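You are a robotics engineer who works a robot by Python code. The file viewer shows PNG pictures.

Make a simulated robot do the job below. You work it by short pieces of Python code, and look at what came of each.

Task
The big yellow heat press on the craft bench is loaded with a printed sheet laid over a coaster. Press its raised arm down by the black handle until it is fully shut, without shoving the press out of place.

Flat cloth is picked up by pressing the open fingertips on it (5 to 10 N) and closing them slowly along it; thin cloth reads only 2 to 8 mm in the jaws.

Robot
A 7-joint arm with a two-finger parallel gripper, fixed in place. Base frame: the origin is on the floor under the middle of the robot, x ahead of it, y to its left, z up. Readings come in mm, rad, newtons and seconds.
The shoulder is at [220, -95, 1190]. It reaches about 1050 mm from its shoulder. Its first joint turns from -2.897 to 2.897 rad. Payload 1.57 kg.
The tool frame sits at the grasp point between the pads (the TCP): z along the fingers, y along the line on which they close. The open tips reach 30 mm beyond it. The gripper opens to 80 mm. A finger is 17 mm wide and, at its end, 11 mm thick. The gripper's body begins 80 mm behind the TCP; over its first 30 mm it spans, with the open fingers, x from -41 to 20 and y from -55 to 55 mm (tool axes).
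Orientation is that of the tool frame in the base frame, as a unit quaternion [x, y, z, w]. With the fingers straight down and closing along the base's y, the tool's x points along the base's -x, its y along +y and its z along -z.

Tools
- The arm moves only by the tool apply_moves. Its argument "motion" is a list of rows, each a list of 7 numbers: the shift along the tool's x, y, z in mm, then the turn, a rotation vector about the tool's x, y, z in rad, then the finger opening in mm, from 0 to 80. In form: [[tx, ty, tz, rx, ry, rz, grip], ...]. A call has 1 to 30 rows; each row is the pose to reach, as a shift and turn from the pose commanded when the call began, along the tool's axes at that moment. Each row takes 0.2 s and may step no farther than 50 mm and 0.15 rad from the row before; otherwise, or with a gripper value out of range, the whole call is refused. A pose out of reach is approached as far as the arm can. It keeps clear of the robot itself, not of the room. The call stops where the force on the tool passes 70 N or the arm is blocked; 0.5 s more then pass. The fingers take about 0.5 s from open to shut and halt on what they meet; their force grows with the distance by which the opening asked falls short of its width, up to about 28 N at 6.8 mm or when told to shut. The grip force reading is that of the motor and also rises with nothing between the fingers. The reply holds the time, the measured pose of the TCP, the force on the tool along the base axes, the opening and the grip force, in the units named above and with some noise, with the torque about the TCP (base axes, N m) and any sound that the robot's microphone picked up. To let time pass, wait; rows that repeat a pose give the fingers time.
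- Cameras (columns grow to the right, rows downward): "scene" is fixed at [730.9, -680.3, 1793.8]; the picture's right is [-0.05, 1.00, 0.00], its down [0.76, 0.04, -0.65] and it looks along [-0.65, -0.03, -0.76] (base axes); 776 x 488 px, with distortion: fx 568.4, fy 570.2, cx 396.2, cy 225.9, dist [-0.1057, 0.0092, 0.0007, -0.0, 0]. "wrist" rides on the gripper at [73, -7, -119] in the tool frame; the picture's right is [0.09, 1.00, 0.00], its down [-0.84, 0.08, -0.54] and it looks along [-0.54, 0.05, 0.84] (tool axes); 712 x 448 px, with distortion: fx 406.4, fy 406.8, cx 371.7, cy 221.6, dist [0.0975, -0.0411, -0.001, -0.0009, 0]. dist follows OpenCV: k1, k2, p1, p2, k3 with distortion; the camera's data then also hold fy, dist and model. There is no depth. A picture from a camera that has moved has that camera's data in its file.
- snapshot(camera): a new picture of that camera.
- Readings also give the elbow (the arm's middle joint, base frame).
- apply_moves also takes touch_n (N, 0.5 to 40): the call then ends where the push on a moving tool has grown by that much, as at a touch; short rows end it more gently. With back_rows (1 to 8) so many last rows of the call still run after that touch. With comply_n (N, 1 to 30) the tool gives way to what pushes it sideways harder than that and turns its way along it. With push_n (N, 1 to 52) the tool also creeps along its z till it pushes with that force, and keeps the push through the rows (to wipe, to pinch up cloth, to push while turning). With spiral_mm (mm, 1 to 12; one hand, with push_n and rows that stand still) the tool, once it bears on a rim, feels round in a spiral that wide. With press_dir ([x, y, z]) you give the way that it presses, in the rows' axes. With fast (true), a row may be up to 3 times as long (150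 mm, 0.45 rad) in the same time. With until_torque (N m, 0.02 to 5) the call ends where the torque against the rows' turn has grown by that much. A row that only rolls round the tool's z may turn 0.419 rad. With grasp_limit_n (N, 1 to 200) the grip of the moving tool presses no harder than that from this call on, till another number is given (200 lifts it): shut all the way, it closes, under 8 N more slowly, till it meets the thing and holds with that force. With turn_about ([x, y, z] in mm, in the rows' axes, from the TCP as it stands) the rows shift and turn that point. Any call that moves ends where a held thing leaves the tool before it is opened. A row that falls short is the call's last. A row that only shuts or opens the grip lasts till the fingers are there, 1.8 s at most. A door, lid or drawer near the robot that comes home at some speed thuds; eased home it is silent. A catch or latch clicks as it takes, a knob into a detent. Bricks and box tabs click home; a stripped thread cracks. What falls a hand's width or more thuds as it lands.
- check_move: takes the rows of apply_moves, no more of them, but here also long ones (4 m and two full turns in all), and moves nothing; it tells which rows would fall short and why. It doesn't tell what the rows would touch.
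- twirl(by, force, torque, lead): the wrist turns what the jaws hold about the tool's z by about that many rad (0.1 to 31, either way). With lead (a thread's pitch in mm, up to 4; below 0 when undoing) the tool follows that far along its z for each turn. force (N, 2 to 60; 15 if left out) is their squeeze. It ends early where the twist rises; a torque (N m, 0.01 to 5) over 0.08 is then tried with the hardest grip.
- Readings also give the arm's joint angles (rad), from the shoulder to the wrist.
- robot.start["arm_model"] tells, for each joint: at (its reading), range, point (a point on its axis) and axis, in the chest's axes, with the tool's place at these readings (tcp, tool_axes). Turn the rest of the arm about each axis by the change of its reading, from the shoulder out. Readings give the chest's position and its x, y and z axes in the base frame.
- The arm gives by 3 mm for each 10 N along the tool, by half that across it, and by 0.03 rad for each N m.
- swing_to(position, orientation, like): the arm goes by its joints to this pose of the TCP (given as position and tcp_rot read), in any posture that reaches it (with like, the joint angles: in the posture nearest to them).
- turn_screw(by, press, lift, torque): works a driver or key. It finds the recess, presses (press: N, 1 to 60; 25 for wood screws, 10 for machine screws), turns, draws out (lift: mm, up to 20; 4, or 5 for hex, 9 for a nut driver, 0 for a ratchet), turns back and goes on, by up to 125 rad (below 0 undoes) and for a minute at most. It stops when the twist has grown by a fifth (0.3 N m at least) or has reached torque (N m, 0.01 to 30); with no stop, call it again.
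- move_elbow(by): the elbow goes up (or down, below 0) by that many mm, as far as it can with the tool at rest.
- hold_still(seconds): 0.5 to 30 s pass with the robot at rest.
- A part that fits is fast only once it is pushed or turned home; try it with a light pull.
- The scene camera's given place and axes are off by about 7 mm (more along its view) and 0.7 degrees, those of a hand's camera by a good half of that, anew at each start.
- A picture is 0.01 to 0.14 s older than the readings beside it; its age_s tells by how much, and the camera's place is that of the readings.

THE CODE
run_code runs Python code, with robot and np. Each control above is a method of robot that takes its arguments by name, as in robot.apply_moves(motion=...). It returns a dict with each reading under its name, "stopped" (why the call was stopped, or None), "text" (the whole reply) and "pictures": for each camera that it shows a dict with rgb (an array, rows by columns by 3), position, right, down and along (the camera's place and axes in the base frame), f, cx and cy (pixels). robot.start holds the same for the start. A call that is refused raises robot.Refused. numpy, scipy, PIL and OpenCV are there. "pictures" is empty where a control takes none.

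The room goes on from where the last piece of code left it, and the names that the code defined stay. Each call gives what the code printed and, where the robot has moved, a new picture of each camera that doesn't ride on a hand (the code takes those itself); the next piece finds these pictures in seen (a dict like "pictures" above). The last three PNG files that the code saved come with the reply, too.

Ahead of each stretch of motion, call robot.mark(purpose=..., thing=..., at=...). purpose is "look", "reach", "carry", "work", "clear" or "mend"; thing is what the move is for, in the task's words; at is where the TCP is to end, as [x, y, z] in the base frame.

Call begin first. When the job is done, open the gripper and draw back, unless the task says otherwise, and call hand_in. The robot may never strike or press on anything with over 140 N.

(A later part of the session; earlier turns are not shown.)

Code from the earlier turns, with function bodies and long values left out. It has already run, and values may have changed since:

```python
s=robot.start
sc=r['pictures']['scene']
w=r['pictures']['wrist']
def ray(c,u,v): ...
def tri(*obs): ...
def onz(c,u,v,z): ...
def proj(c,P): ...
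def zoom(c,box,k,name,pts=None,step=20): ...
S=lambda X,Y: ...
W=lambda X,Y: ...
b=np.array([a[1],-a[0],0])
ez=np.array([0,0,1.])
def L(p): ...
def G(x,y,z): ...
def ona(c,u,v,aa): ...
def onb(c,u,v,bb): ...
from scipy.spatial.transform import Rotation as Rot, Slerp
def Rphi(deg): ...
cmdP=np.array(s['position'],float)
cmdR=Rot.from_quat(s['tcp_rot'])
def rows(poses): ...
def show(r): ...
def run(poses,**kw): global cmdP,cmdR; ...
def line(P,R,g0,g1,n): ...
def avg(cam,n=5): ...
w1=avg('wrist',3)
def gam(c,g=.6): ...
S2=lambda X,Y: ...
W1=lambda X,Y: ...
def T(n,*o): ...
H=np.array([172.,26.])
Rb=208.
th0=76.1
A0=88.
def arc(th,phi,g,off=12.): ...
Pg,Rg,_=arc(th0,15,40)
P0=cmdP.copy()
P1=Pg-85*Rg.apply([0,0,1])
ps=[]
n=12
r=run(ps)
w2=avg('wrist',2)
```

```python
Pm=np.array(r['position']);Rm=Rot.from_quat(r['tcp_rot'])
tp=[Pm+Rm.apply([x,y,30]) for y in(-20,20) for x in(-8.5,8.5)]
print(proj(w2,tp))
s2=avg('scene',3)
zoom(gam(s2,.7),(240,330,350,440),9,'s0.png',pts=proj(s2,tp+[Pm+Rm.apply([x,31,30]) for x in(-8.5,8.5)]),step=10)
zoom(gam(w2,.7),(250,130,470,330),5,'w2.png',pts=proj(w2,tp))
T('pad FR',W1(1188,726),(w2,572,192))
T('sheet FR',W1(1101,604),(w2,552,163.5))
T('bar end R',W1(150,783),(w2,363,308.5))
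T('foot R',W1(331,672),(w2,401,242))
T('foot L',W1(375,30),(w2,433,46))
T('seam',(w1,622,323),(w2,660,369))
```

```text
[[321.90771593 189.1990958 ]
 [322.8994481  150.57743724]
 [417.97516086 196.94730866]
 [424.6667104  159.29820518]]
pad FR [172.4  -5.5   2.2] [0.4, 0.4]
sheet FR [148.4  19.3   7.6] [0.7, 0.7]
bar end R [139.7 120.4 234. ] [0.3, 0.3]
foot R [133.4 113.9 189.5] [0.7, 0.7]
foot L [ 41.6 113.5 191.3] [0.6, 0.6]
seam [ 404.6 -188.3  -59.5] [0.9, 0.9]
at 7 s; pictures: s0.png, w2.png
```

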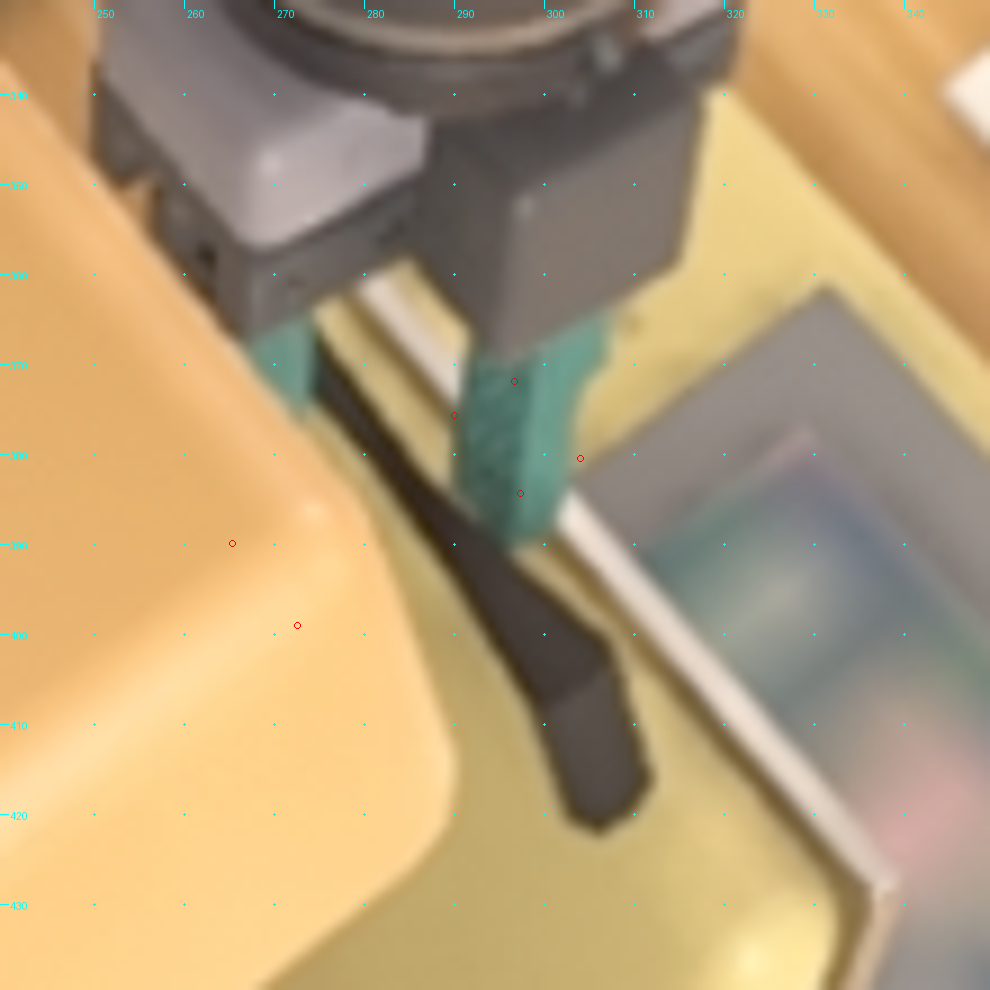

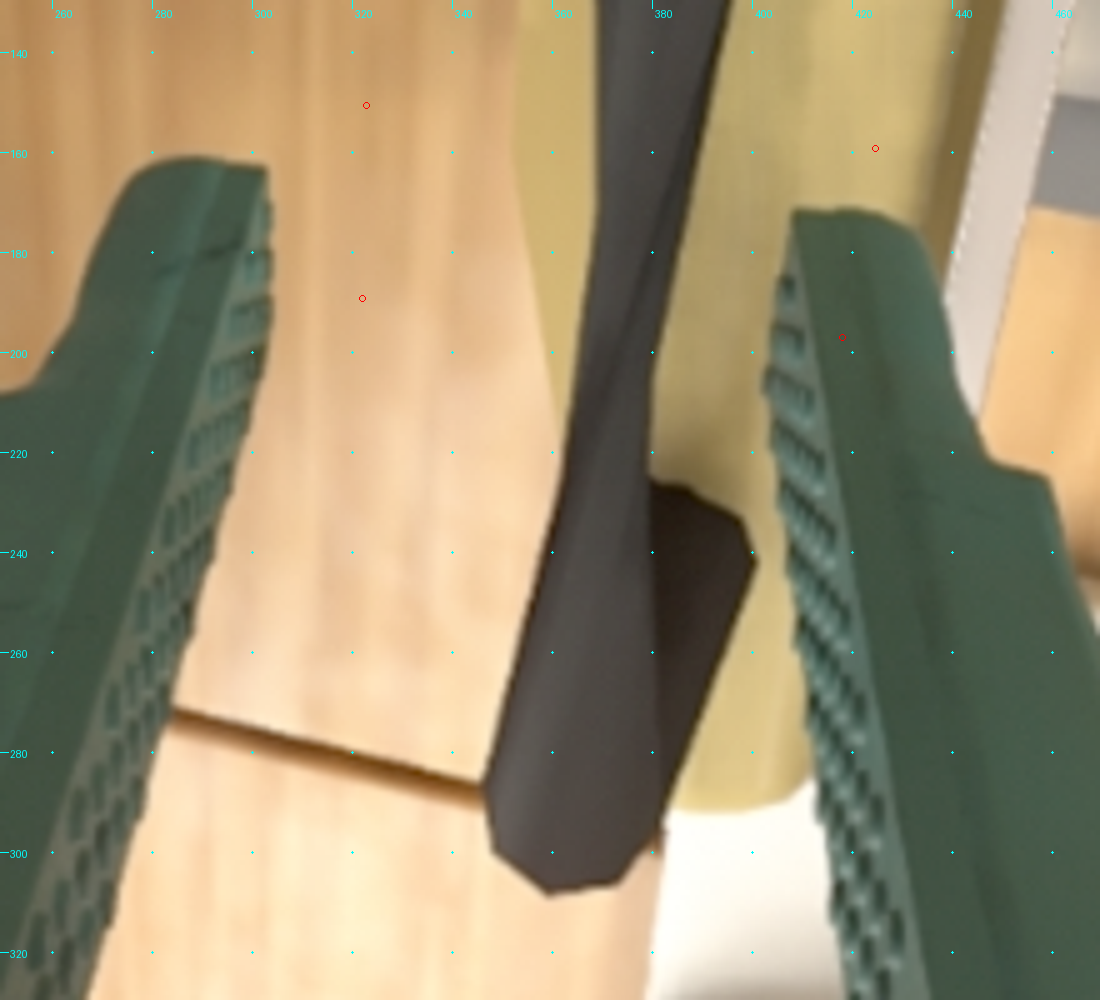

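```python
H=np.array([165.3,23.5]);A0=87.
Pg,Rg,_=arc(th0,15,0)
robot.mark(purpose='reach',thing='black handle of the heat press',at=Pg.tolist())
r=run([(Pg,Rg,32),(Pg,Rg,0)],grasp_limit_n=10)
print(r['text'])
w3=avg('wrist',1)
zoom(gam(w3,.8),(0,0,712,448),2,'w3.png',step=50)
```

```text
{'stopped': None, 'clock': 9.6, 'position': [402.2, -840.7, 1109.5], 'tcp_rot': [-0.38, 0.916, -0.121, 0.049], 'wrist_force': [-1.8, -0.6, 0.8], 'torque': [0.04, -0.01, 0.03], 'finger_gap': 15.7, 'finger_force': 8.8, 'joint angles': [-1.269, -1.1, -2.009, 1.168, -1.318, 1.342, -2.037], 'elbow': [136.5, -484.1, 1371.9], "joints allow a turn about the tool's z of": [5.236, -0.873]}
L [ 86.8 111.7 238.5] F(a,b,z) [-1.7 -0.9  0.8]
clock: 9.6
position: [402.2, -840.7, 1109.5]
tcp_rot: [-0.38, 0.916, -0.121, 0.049]
wrist_force: [-1.8, -0.6, 0.8]
torque: [0.04, -0.01, 0.03]
finger_gap: 15.7
finger_force: 8.8
joint angles: [-1.269, -1.1, -2.009, 1.168, -1.318, 1.342, -2.037]
elbow: [136.5, -484.1, 1371.9]
joints allow a turn about the tool's z of: [5.236, -0.873]
chest position: [220.2, -2.7, 1189.0]
chest axes: [[1.0, 0.0, -0.0005], [0.0, 1.0, 0.0021], [0.0005, -0.0021, 1.0]]
at 10 s; pictures: scene, w3.png
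```

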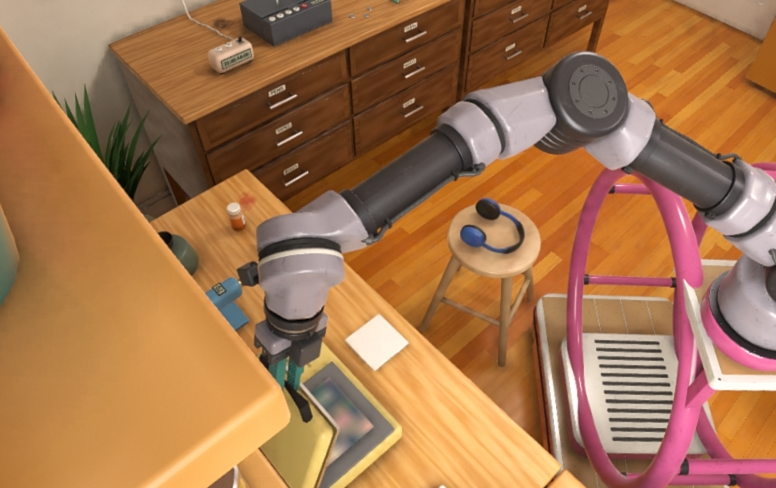

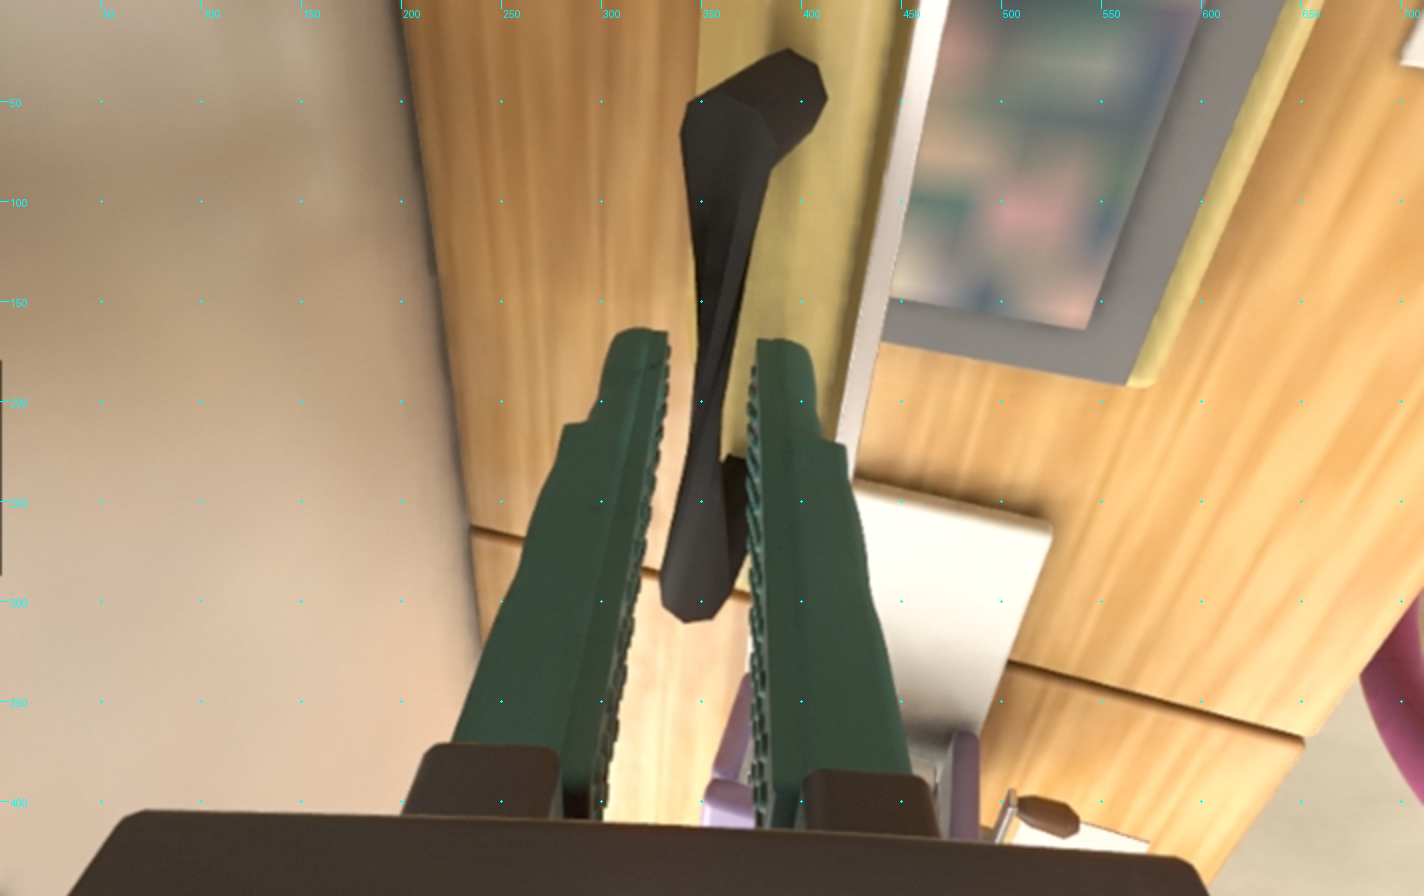

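```python
def swing(t0,t1,n):
    out=[]
    for i in range(1,n+1):
        t=i/n;t=.5*t+.5*t*t*(3-2*t);th=t0+(t1-t0)*t
        out.append(arc(th,15+(th0-th)*.95,0))
    return out
def rt(r,th):
    f=np.array(r['wrist_force']);t=np.radians(th);er=-np.cos(t)*b+np.sin(t)*ez;et=np.sin(t)*b+np.cos(t)*ez
    print('radial(out)',round(f@er,1),'tangential(open)',round(f@et,1))
ps=swing(th0,50,9)
robot.mark(purpose='work',thing='black handle of the heat press',at=ps[-1][0].tolist())
r=run(ps);rt(r,50);print(L(ps[-1][0]))
w4=avg('wrist',1)
zoom(gam(w4,.8),(0,0,712,448),2,'w4.png',step=50,pts=proj(w4,[G(172.4,-5.5,2.2)]))
```

```text
{'stopped': None, 'clock': 11.6, 'position': [339.8, -778.9, 1065.5], 'tcp_rot': [-0.36, 0.868, -0.316, 0.131], 'wrist_force': [-1.6, 1.1, 3.7], 'torque': [0.0, -0.1, -0.06], 'finger_gap': 15.7, 'finger_force': 8.9, 'joint angles': [-0.82, -1.148, -1.864, 1.777, -1.491, 0.614, -1.524], 'elbow': [-26.5, -415.8, 1357.8], "joints allow a turn about the tool's z of": [5.934, -1.396]}
L [ 86.6  23.9 194.5] F(a,b,z) [-0.3 -1.9  3.7]
radial(out) 4.1 tangential(open) 0.9
[ 87.   23.9 192.1]
at 12 s; pictures: scene, w4.png
```

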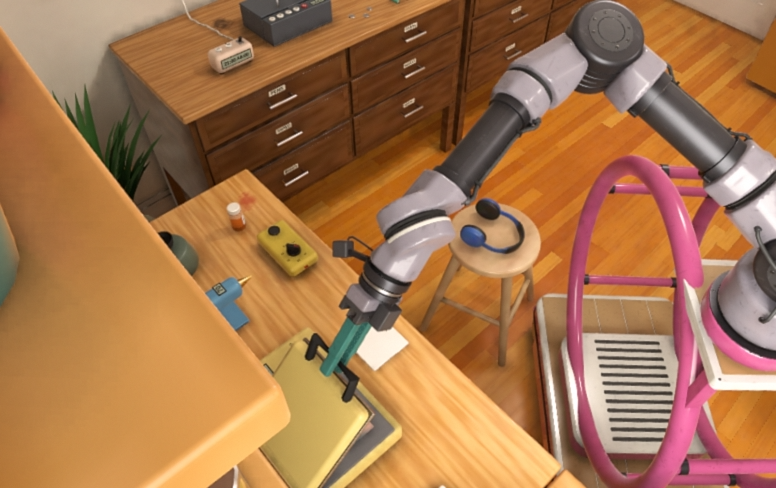

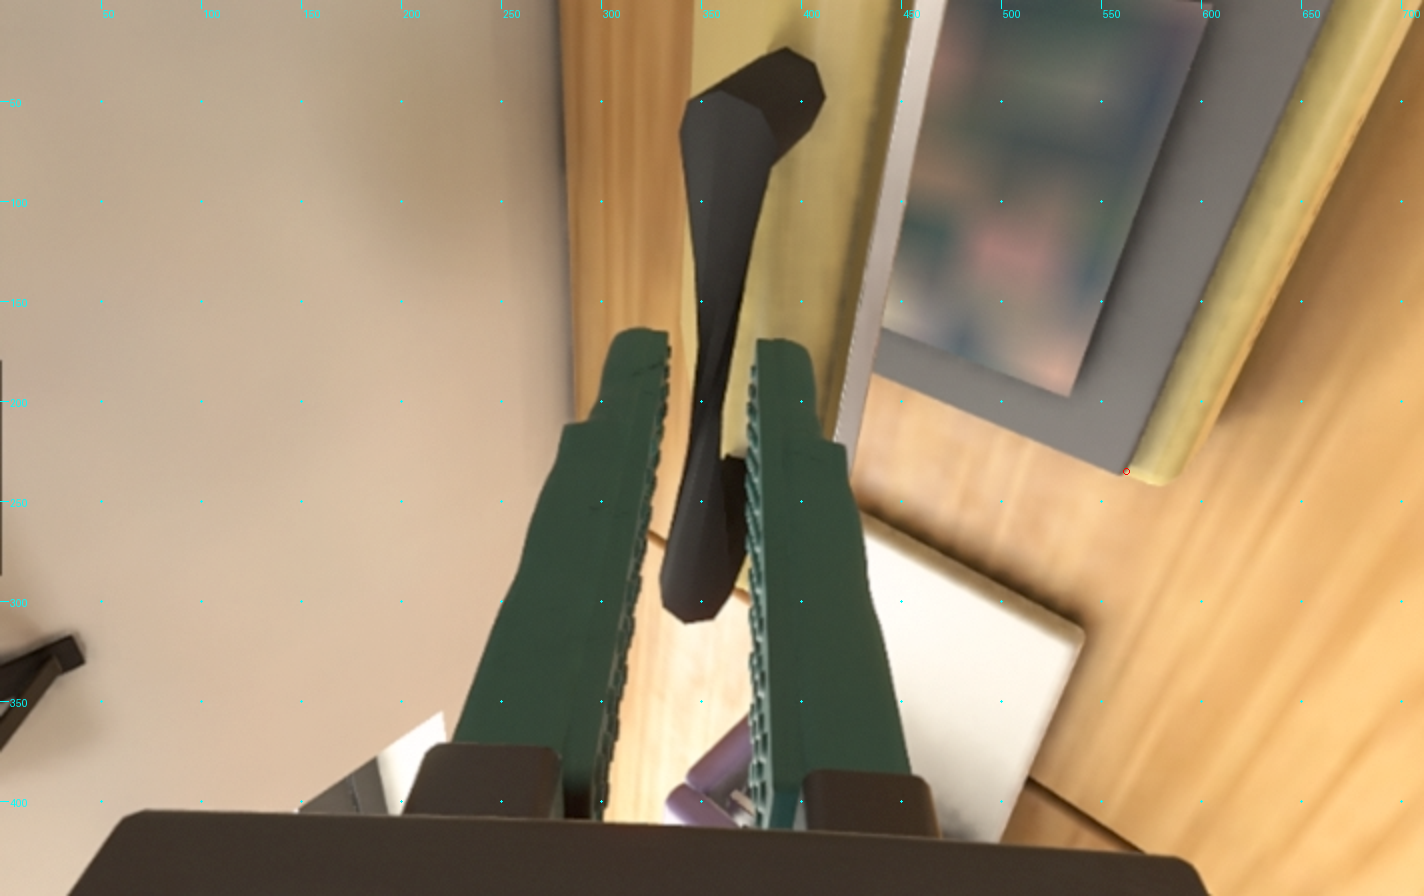

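```python
am=s['arm_model'];q0=np.array(am['at']);pt=np.array(am['point']);ax=np.array(am['axis']);CH=np.array([220.5,-1,1189.5])
def fk(q):
    P=np.array(am['tcp']);R=Rot.from_matrix(np.array(am['tool_axes']).T)
    for i in range(6,-1,-1):
        Q=Rot.from_rotvec(ax[i]/np.linalg.norm(ax[i])*(q[i]-q0[i]));P=Q.apply(P-pt[i])+pt[i];R=Q*R
    return P+CH,R
def ik(q,P,R):
    q=np.array(q,float)
    for _ in range(30):
        p,rr=fk(q);e=np.r_[(P-p)/1000,(R*rr.inv()).as_rotvec()*.3]
        if np.linalg.norm(e)<1e-5:break
        J=[]
        for i in range(7):
            d=np.zeros(7);d[i]=1e-4;p2,r2=fk(q+d);J.append(np.r_[(p2-p)/1000,(r2*rr.inv()).as_rotvec()*.3]/1e-4)
        J=np.array(J).T;q+=J.T@np.linalg.solve(J@J.T+1e-5*np.eye(6),e)
    return q
ph1=15+(th0-50)*.95
for phe in(40,50,60,81):
    q=r['joint angles'];print(phe)
    for t in np.linspace(0,1,17):
        P,R,_=arc(50+(6.6-50)*t,ph1+(phe-ph1)*t,0);q=ik(q,P,R)
        if round(t*16)%2==0:print('  ',q.round(2))
```

```text
40
   [-0.83 -1.16 -1.87  1.77 -1.49  0.62 -1.54]
   [-0.8  -1.16 -1.89  1.81 -1.52  0.59 -1.5 ]
   [-0.78 -1.17 -1.91  1.84 -1.55  0.55 -1.47]
   [-0.76 -1.18 -1.93  1.87 -1.59  0.52 -1.43]
   [-0.75 -1.19 -1.96  1.89 -1.63  0.49 -1.39]
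   [-0.75 -1.2  -1.99  1.91 -1.69  0.46 -1.34]
   [-0.74 -1.22 -2.02  1.92 -1.75  0.43 -1.29]
   [-0.74 -1.25 -2.04  1.92 -1.82  0.41 -1.24]
   [-0.74 -1.28 -2.06  1.92 -1.89  0.41 -1.19]
50
   [-0.83 -1.16 -1.87  1.77 -1.49  0.62 -1.54]
   [-0.79 -1.17 -1.89  1.82 -1.53  0.56 -1.48]
   [-0.76 -1.18 -1.91  1.86 -1.59  0.5  -1.42]
   [-0.74 -1.19 -1.94  1.89 -1.66  0.44 -1.34]
   [-0.72 -1.21 -1.97  1.92 -1.76  0.39 -1.25]
   [-0.7  -1.25 -1.98  1.94 -1.89  0.36 -1.15]
   [-0.67 -1.31 -1.98  1.95 -2.02  0.36 -1.09]
   [-0.65 -1.38 -1.98  1.96 -2.12  0.37 -1.06]
   [-0.63 -1.45 -1.97  1.96 -2.21  0.38 -1.04]
60
   [-0.83 -1.16 -1.87  1.77 -1.49  0.62 -1.54]
   [-0.78 -1.17 -1.89  1.83 -1.55  0.53 -1.45]
   [-0.75 -1.18 -1.92  1.87 -1.64  0.44 -1.35]
   [-0.72 -1.21 -1.94  1.92 -1.77  0.36 -1.22]
   [-0.68 -1.27 -1.94  1.95 -1.96  0.34 -1.09]
   [-0.63 -1.36 -1.92  1.97 -2.12  0.35 -1.03]
   [-0.59 -1.45 -1.91  1.98 -2.24  0.36 -1.01]
   [-0.56 -1.55 -1.9   1.98 -2.34  0.36 -1.01]
   [-0.53 -1.63 -1.9   1.97 -2.42  0.35 -1.02]
81
   [-0.83 -1.16 -1.87  1.77 -1.49  0.62 -1.54]
   [-0.77 -1.18 -1.89  1.84 -1.59  0.47 -1.39]
   [-0.72 -1.21 -1.93  1.91 -1.8   0.33 -1.17]
   [-0.65 -1.33 -1.89  1.95 -2.1   0.32 -1.  ]
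   [-0.58 -1.48 -1.84  1.98 -2.3   0.34 -0.96]
   [-0.52 -1.63 -1.82  2.   -2.43  0.33 -0.97]
   [-0.47 -1.76 -1.81  1.99 -2.52  0.28 -1.  ]
   [-0.43 -1.87 -1.82  1.97 -2.58  0.2  -1.03]
   [-0.39 -1.98 -1.84  1.93 -2.61  0.09 -1.05]
at 12 s; pictures: none, as the robot has not moved
```

```python
def swing2(t0,t1,p0,p1,R0,R1,n,ease=.5):
    global Rb
    out=[]
    for i in range(1,n+1):
        t=i/n;t=(1-ease)*t+ease*t*t*(3-2*t);Rb=R0+(R1-R0)*t
        out.append(arc(t0+(t1-t0)*t,p0+(p1-p0)*t,0))
    return out
ps=swing2(50,20,ph1,47,208,209.5,10)
robot.mark(purpose='work',thing='black handle of the heat press',at=ps[-1][0].tolist())
r=run(ps);rt(r,20);print(L(ps[-1][0]))
w5=avg('wrist',1)
zoom(gam(w5,.8),(0,0,712,448),2,'w5.png',step=50,pts=proj(w5,[G(172.4,-5.5,2.2)]))
```

```text
{'stopped': None, 'clock': 14.0, 'position': [294.9, -733.9, 976.3], 'tcp_rot': [-0.351, 0.845, -0.371, 0.155], 'wrist_force': [1.1, -0.7, -0.4], 'torque': [-0.06, -0.01, -0.02], 'finger_gap': 15.7, 'finger_force': 8.5, 'joint angles': [-0.668, -1.283, -1.967, 1.963, -1.977, 0.361, -1.105], 'elbow': [-88.7, -386.4, 1300.1], "joints allow a turn about the tool's z of": [4.363, -2.967]}
L [ 86.9 -39.7 105.3] F(a,b,z) [ 0.3  1.3 -0.4]
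radial(out) -1.3 tangential(open) 0.1
[ 87.  -40.3 103.3]
at 14 s; pictures: scene, w5.png
```

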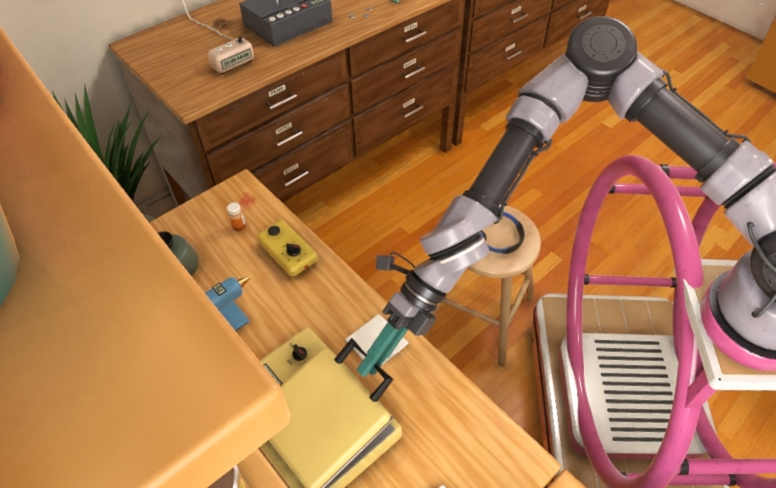

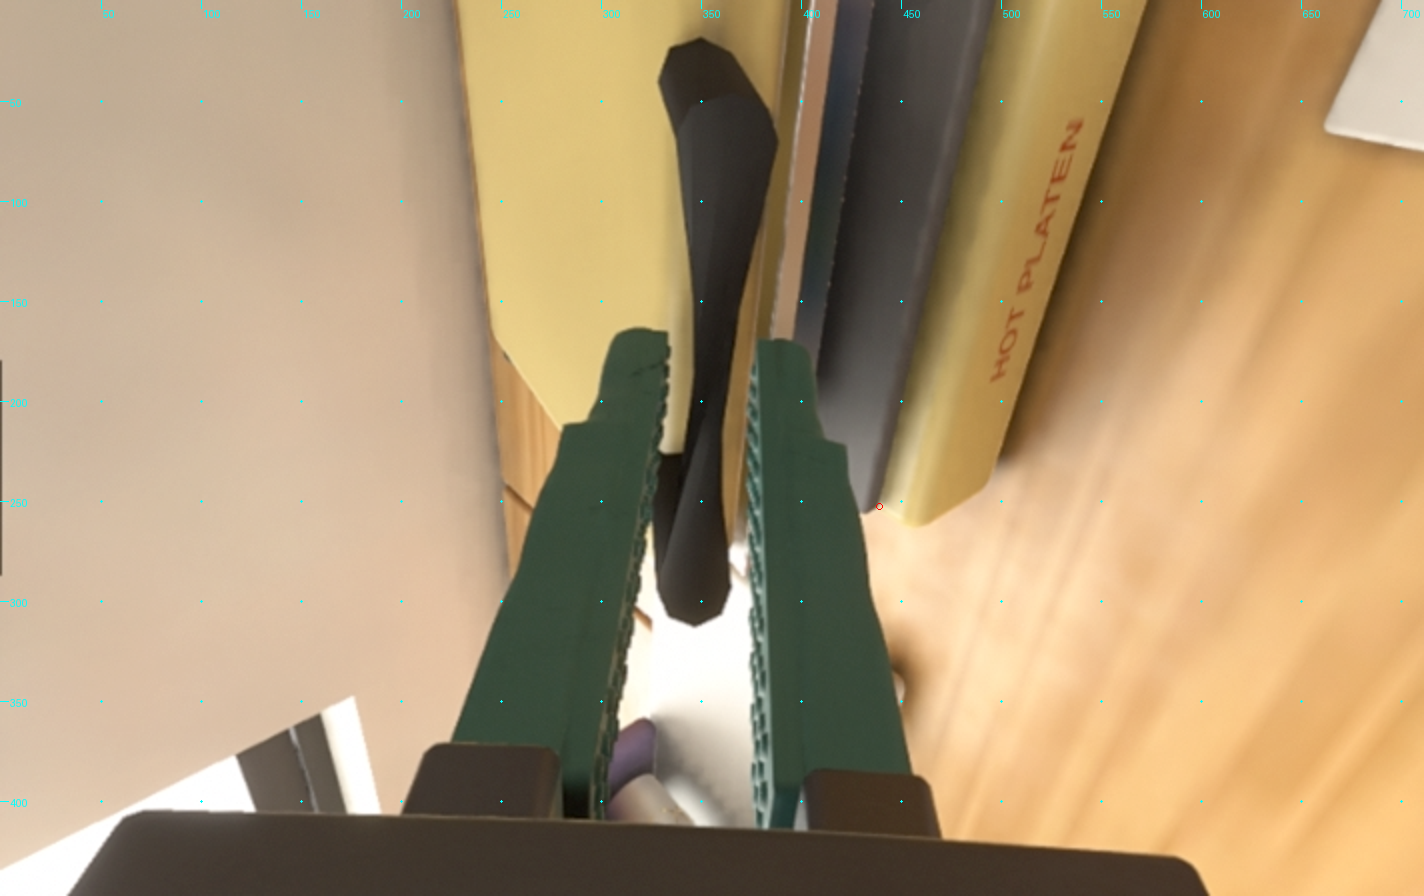

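```python
ps=swing2(20,2,47,52,209.5,209,14,ease=0)
robot.mark(purpose='work',thing='black handle of the heat press',at=arc(6,51,0)[0].tolist())
r=run(ps,touch_n=14,grasp_limit_n=24);rt(r,6);print(r['text'])
w6=avg('wrist',2);s6=avg('scene',3)
zoom(gam(w6,.8),(0,0,712,448),2,'w6.png',step=50,pts=proj(w6,[G(172.4,-5.5,2.2)]))
zoom(s6,(230,300,430,488),6,'s6.png')
```

```text
{'stopped': "stopped in row 13: the force on the tool changed by as much as was asked; the commanded pose now lies on the row's line, as far along as the tool got", 'clock': 17.2, 'position': [287.0, -724.6, 929.1], 'tcp_rot': [-0.346, 0.832, -0.401, 0.167], 'wrist_force': [-0.7, 1.3, 1.3], 'torque': [-0.01, -0.05, 0.02], 'finger_gap': 15.7, 'finger_force': 27.8, 'joint angles': [-0.632, -1.407, -2.009, 1.974, -2.327, 0.312, -0.871], 'elbow': [-103.6, -380.0, 1243.0], "joints allow a turn about the tool's z of": [4.014, -2.793], 'stopped in row 13': "the force on the tool changed by as much as was asked; the commanded pose now lies on the row's line, as far along as the tool got"}
L [ 87.9 -51.9  58.1] F(a,b,z) [ 0.4 -1.4  1.3]
radial(out) 1.5 tangential(open) 1.1
clock: 17.2
position: [287.0, -724.6, 929.1]
tcp_rot: [-0.346, 0.832, -0.401, 0.167]
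wrist_force: [-0.7, 1.3, 1.3]
torque: [-0.01, -0.05, 0.02]
finger_gap: 15.7
finger_force: 27.8
joint angles: [-0.632, -1.407, -2.009, 1.974, -2.327, 0.312, -0.871]
elbow: [-103.6, -380.0, 1243.0]
joints allow a turn about the tool's z of: [4.014, -2.793]
chest position: [220.0, -2.2, 1189.1]
chest axes: [[1.0, 0.0, -0.0003], [0.0, 1.0, 0.0017], [0.0003, -0.0017, 1.0]]
stopped in row 13: the force on the tool changed by as much as was asked; the commanded pose now lies on the row's line, as far along as the tool got
at 18 s; pictures: scene, w6.png, s6.png
```

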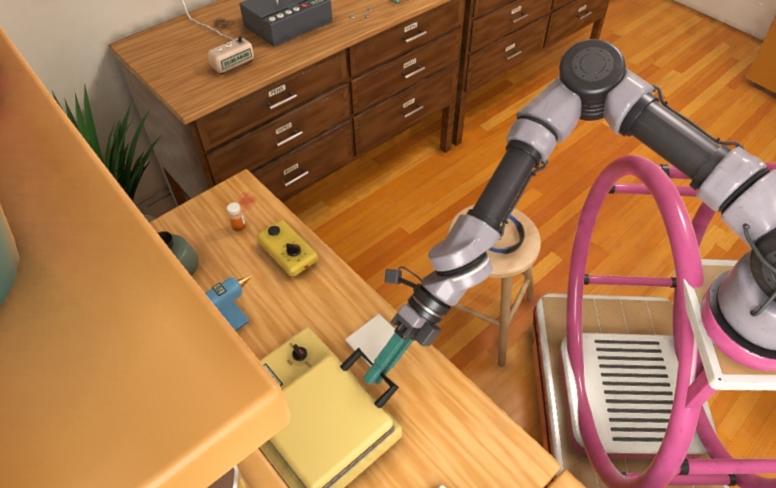

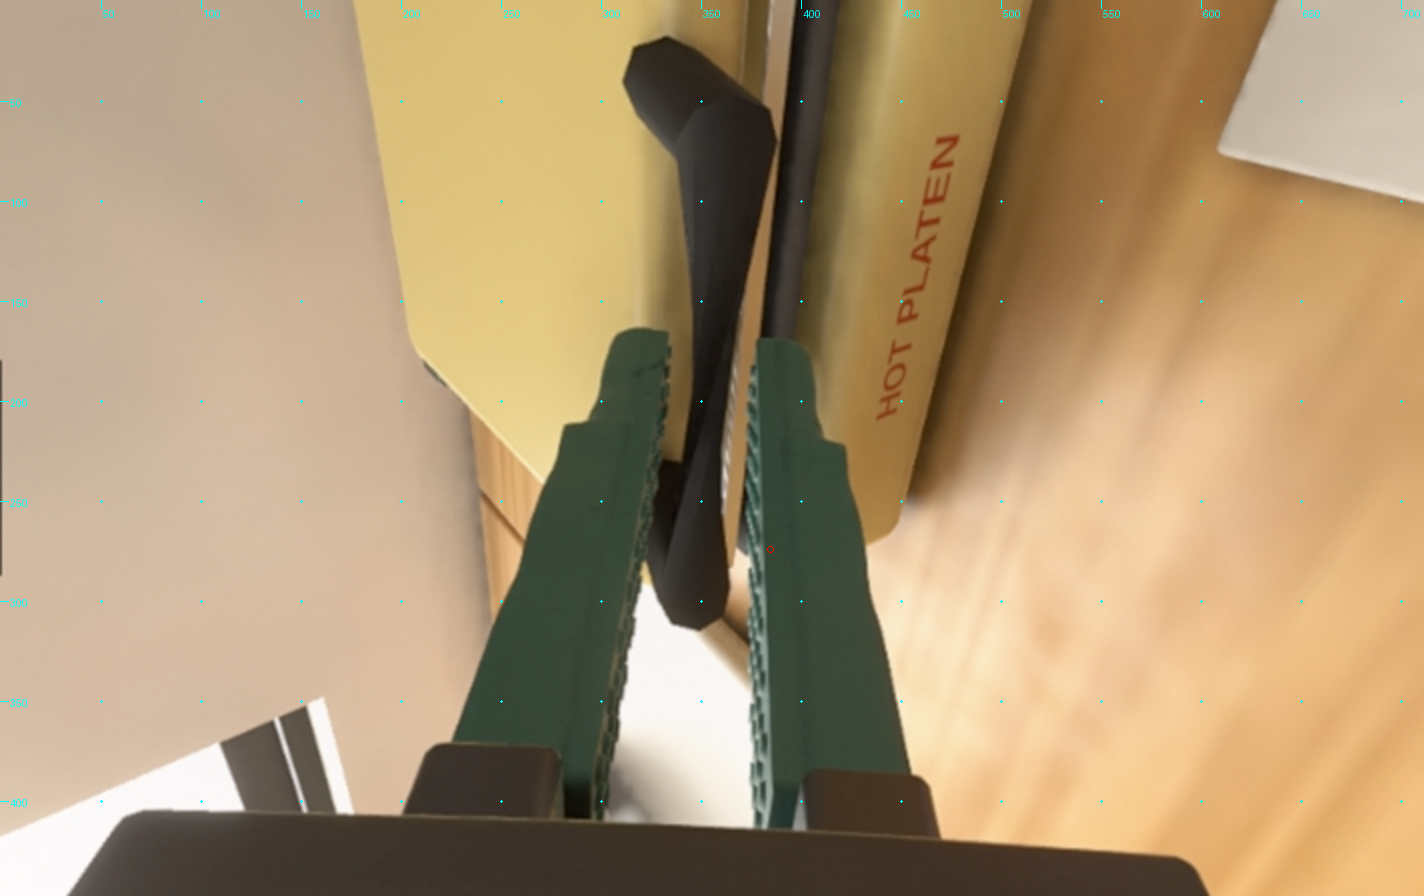

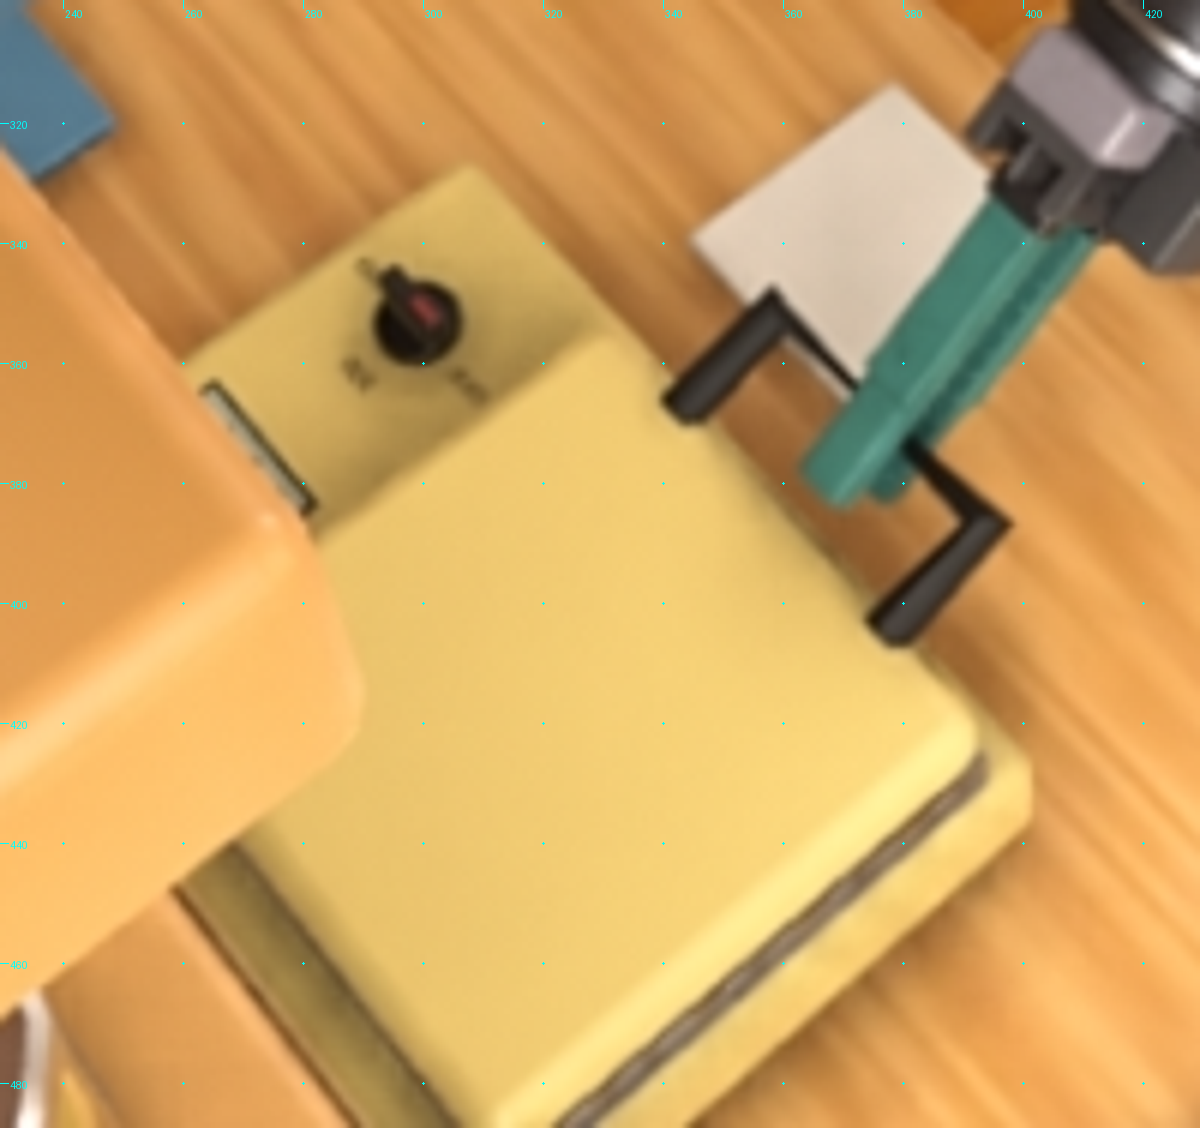

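```python
zoom(gam(w6,.5),(340,0,480,180),6,'w6.png',step=10)
zoom(gam(w6,.6),(330,220,420,320),9,'w6b.png',step=10)
zoom(s6,(290,400,410,488),10,'s6.png',step=10)
for v in(20,100,150):
    print(v,[(u,int(w6['rgb'][v-1:v+2,u].mean())) for u in range(370,420)])
print(L(w6['position']))
```

```text
20 [(370, 68), (371, 72), (372, 70), (373, 52), (374, 48), (375, 48), (376, 48), (377, 49), (378, 50), (379, 52), (380, 53), (381, 55), (382, 55), (383, 67), (384, 100), (385, 112), (386, 112), (387, 112), (388, 113), (389, 114), (390, 114), (391, 114), (392, 114), (393, 116), (394, 106), (395, 54), (396, 12), (397, 9), (398, 11), (399, 12), (400, 13), (401, 15), (402, 20), (403, 25), (404, 30), (405, 34), (406, 38), (407, 41), (408, 41), (409, 41), (410, 42), (411, 42), (412, 40), (413, 38), (414, 37), (415, 35), (416, 33), (417, 38), (418, 40), (419, 42)]
100 [(370, 20), (371, 20), (372, 19), (373, 19), (374, 18), (375, 17), (376, 17), (377, 17), (378, 17), (379, 17), (380, 15), (381, 35), (382, 76), (383, 98), (384, 100), (385, 98), (386, 72), (387, 27), (388, 6), (389, 9), (390, 10), (391, 12), (392, 14), (393, 19), (394, 25), (395, 31), (396, 36), (397, 38), (398, 38), (399, 38), (400, 37), (401, 35), (402, 34), (403, 32), (404, 30), (405, 29), (406, 34), (407, 37), (408, 40), (409, 42), (410, 45), (411, 49), (412, 54), (413, 56), (414, 58), (415, 60), (416, 62), (417, 65), (418, 68), (419, 71)]
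150 [(370, 31), (371, 68), (372, 91), (373, 100), (374, 100), (375, 99), (376, 99), (377, 100), (378, 101), (379, 103), (380, 97), (381, 54), (382, 16), (383, 11), (384, 14), (385, 16), (386, 19), (387, 26), (388, 33), (389, 39), (390, 41), (391, 41), (392, 42), (393, 42), (394, 41), (395, 40), (396, 37), (397, 36), (398, 34), (399, 31), (400, 33), (401, 35), (402, 36), (403, 39), (404, 42), (405, 46), (406, 48), (407, 50), (408, 52), (409, 54), (410, 56), (411, 61), (412, 68), (413, 74), (414, 81), (415, 86), (416, 88), (417, 88), (418, 88), (419, 90)]
[  13.8 -139.8  137. ]
at 18 s; pictures: w6.png, w6b.png, s6.png
```

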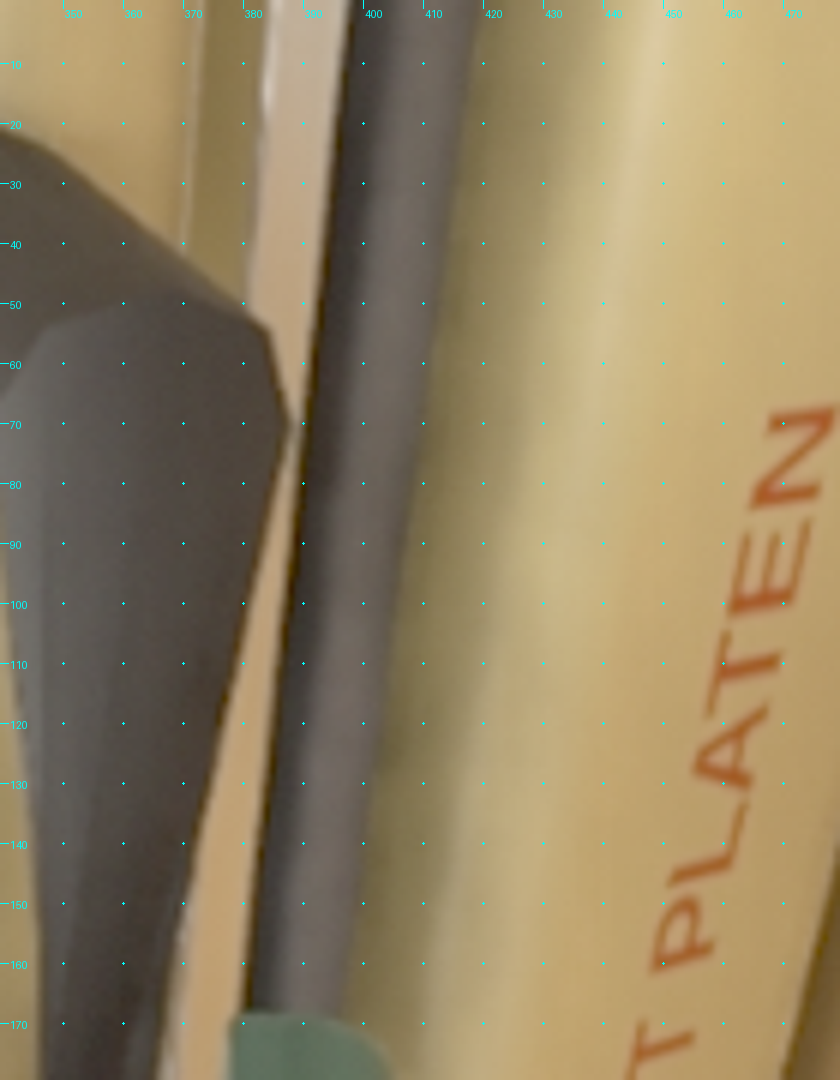

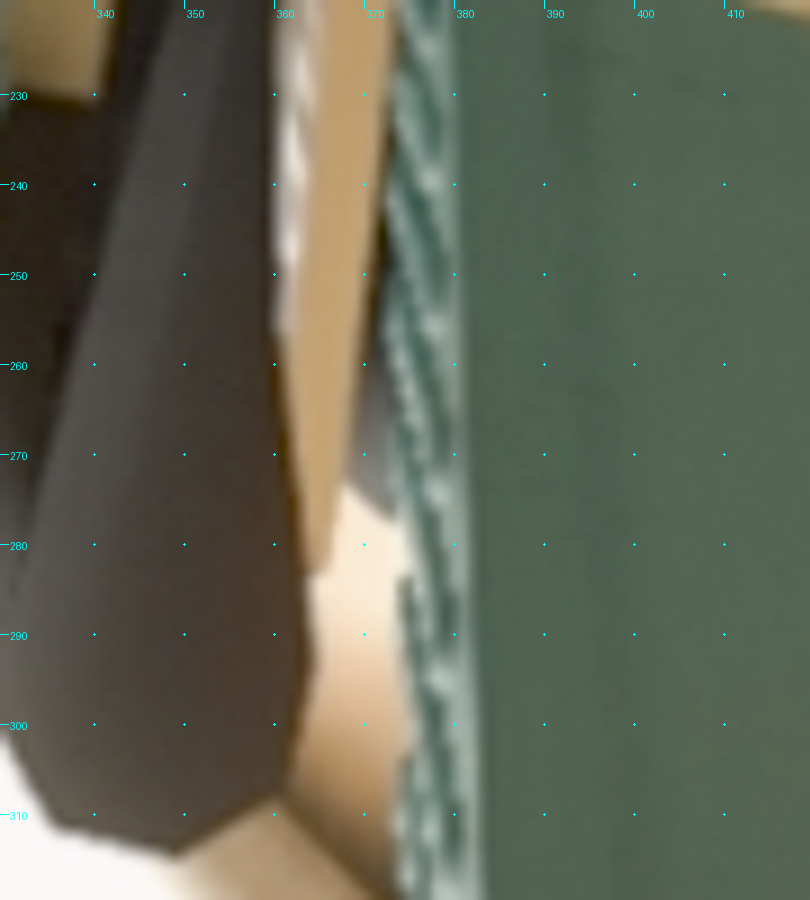

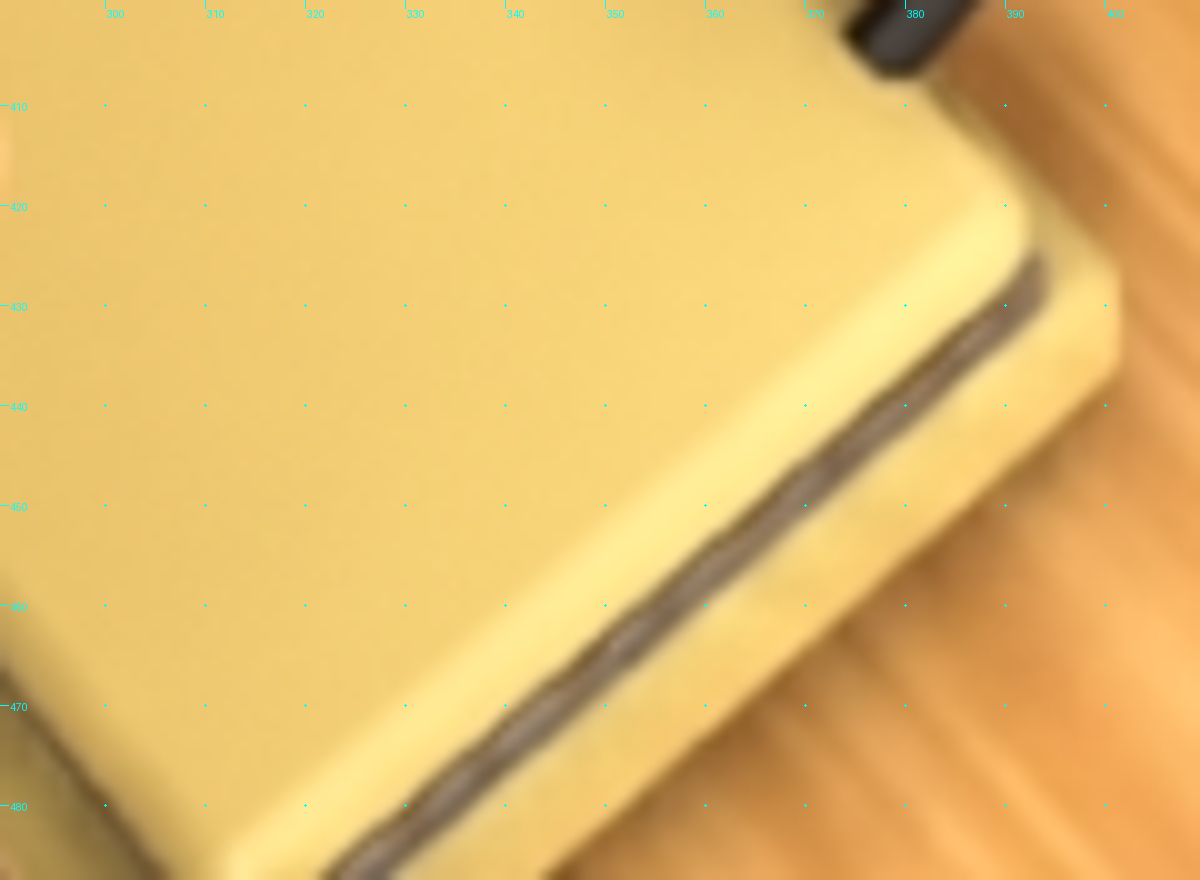

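```python
Pc=cmdP.copy();Rc=cmdR
robot.mark(purpose='work',thing='black handle of the heat press',at=(Pc-5*ez).tolist())
r=run([(Pc-d*ez,Rc,0) for d in(2,3.8,5)]);rt(r,6);print(r['text'])
w7=avg('wrist',2)
zoom(gam(w7,.5),(340,0,480,180),6,'w7.png',step=10)
print([(u,int(w7['rgb'][19:22,u].mean())) for u in range(378,424)])
```

```text
{'stopped': None, 'clock': 18.7, 'position': [287.0, -724.6, 928.7], 'tcp_rot': [-0.346, 0.831, -0.402, 0.168], 'wrist_force': [3.0, -3.0, 9.8], 'torque': [0.06, 0.03, 0.04], 'finger_gap': 15.5, 'finger_force': 28.0, 'joint angles': [-0.632, -1.41, -2.009, 1.972, -2.33, 0.312, -0.871], 'elbow': [-107.5, -381.2, 1242.9], "joints allow a turn about the tool's z of": [4.014, -2.793]}
L [ 87.9 -51.9  57.7] F(a,b,z) [-0.   4.2  9.8]
radial(out) -3.2 tangential(open) 10.2
clock: 18.7
position: [287.0, -724.6, 928.7]
tcp_rot: [-0.346, 0.831, -0.402, 0.168]
wrist_force: [3.0, -3.0, 9.8]
torque: [0.06, 0.03, 0.04]
finger_gap: 15.5
finger_force: 28.0
joint angles: [-0.632, -1.41, -2.009, 1.972, -2.33, 0.312, -0.871]
elbow: [-107.5, -381.2, 1242.9]
joints allow a turn about the tool's z of: [4.014, -2.793]
chest position: [220.0, -1.6, 1189.3]
chest axes: [[1.0, 0.0, -0.0002], [0.0, 1.0, 0.0012], [0.0002, -0.0012, 1.0]]
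[(378, 51), (379, 51), (380, 53), (381, 55), (382, 55), (383, 61), (384, 94), (385, 108), (386, 111), (387, 111), (388, 112), (389, 113), (390, 114), (391, 114), (392, 114), (393, 116), (394, 112), (395, 74), (396, 25), (397, 7), (398, 10), (399, 12), (400, 13), (401, 14), (402, 18), (403, 23), (404, 28), (405, 33), (406, 37), (407, 39), (408, 40), (409, 41), (410, 42), (411, 40), (412, 39), (413, 37), (414, 36), (415, 34), (416, 33), (417, 37), (418, 41), (419, 43), (420, 44), (421, 47), (422, 50), (423, 52)]
at 19 s; pictures: scene, w7.png
```

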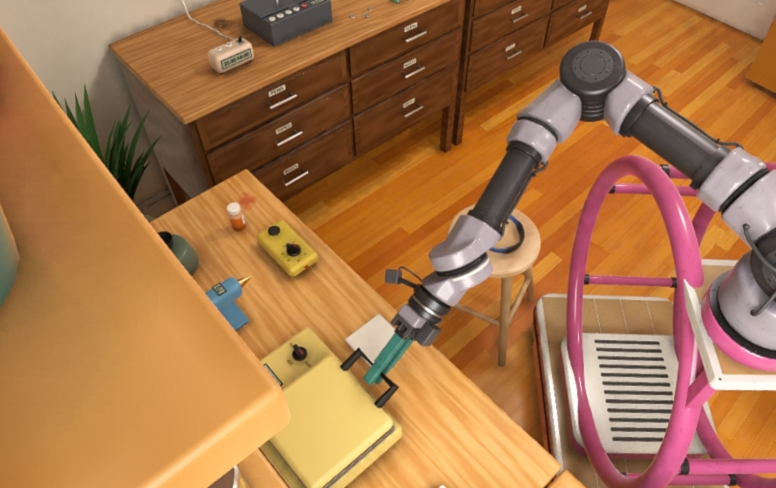

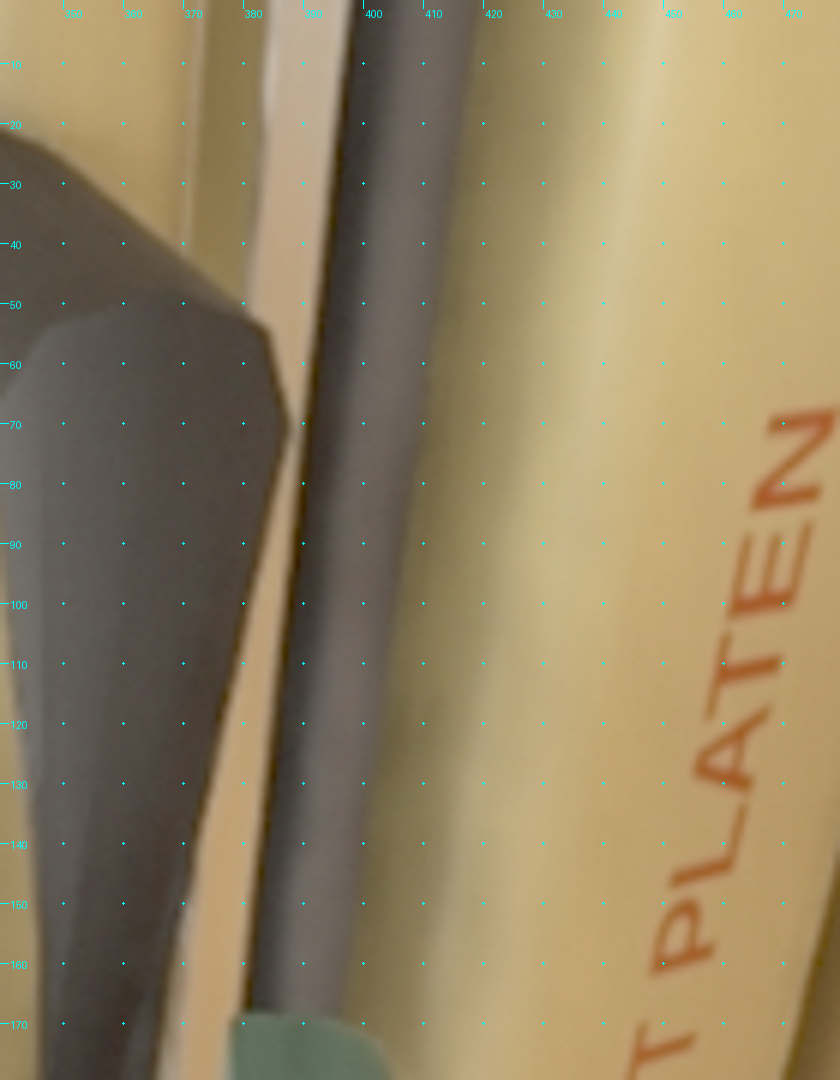

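```python
Pc=cmdP.copy();zt=Rc.apply([0,0,1]);Pe=Pc-125*zt+2*ez
robot.mark(purpose='clear',thing='black handle of the heat press',at=Pe.tolist())
ps=[(Pc,Rc,46)]
for i in range(1,8):
    t=i/7;t=t*t*(3-2*t);ps.append((Pc+(Pe-Pc)*t,Rc,46 if i<4 else 80))
print(robot.check_move(motion=rows(ps))['text'])
r=run(ps)
w8=avg('wrist',2);s8=avg('scene',3)
zoom(gam(w8,.7),(250,0,600,260),4,'w8.png')
zoom(s8,(230,300,430,488),6,'s8.png')
```

```text
every row is in reach
{'stopped': None, 'clock': 22.5, 'position': [215.8, -655.8, 1002.1], 'tcp_rot': [-0.344, 0.832, -0.402, 0.167], 'wrist_force': [0.4, 0.0, 0.1], 'torque': [-0.02, 0.02, 0.03], 'finger_gap': 79.8, 'finger_force': 0.1, 'joint angles': [-0.415, -1.155, -2.004, 2.173, -2.15, 0.141, -0.866], 'elbow': [-136.7, -292.3, 1348.5], "joints allow a turn about the tool's z of": [4.363, -2.793]}
L [  86.5 -150.9  131.1] F(a,b,z) [0.3 0.3 0.1]
at 23 s; pictures: scene, w8.png, s8.png
```

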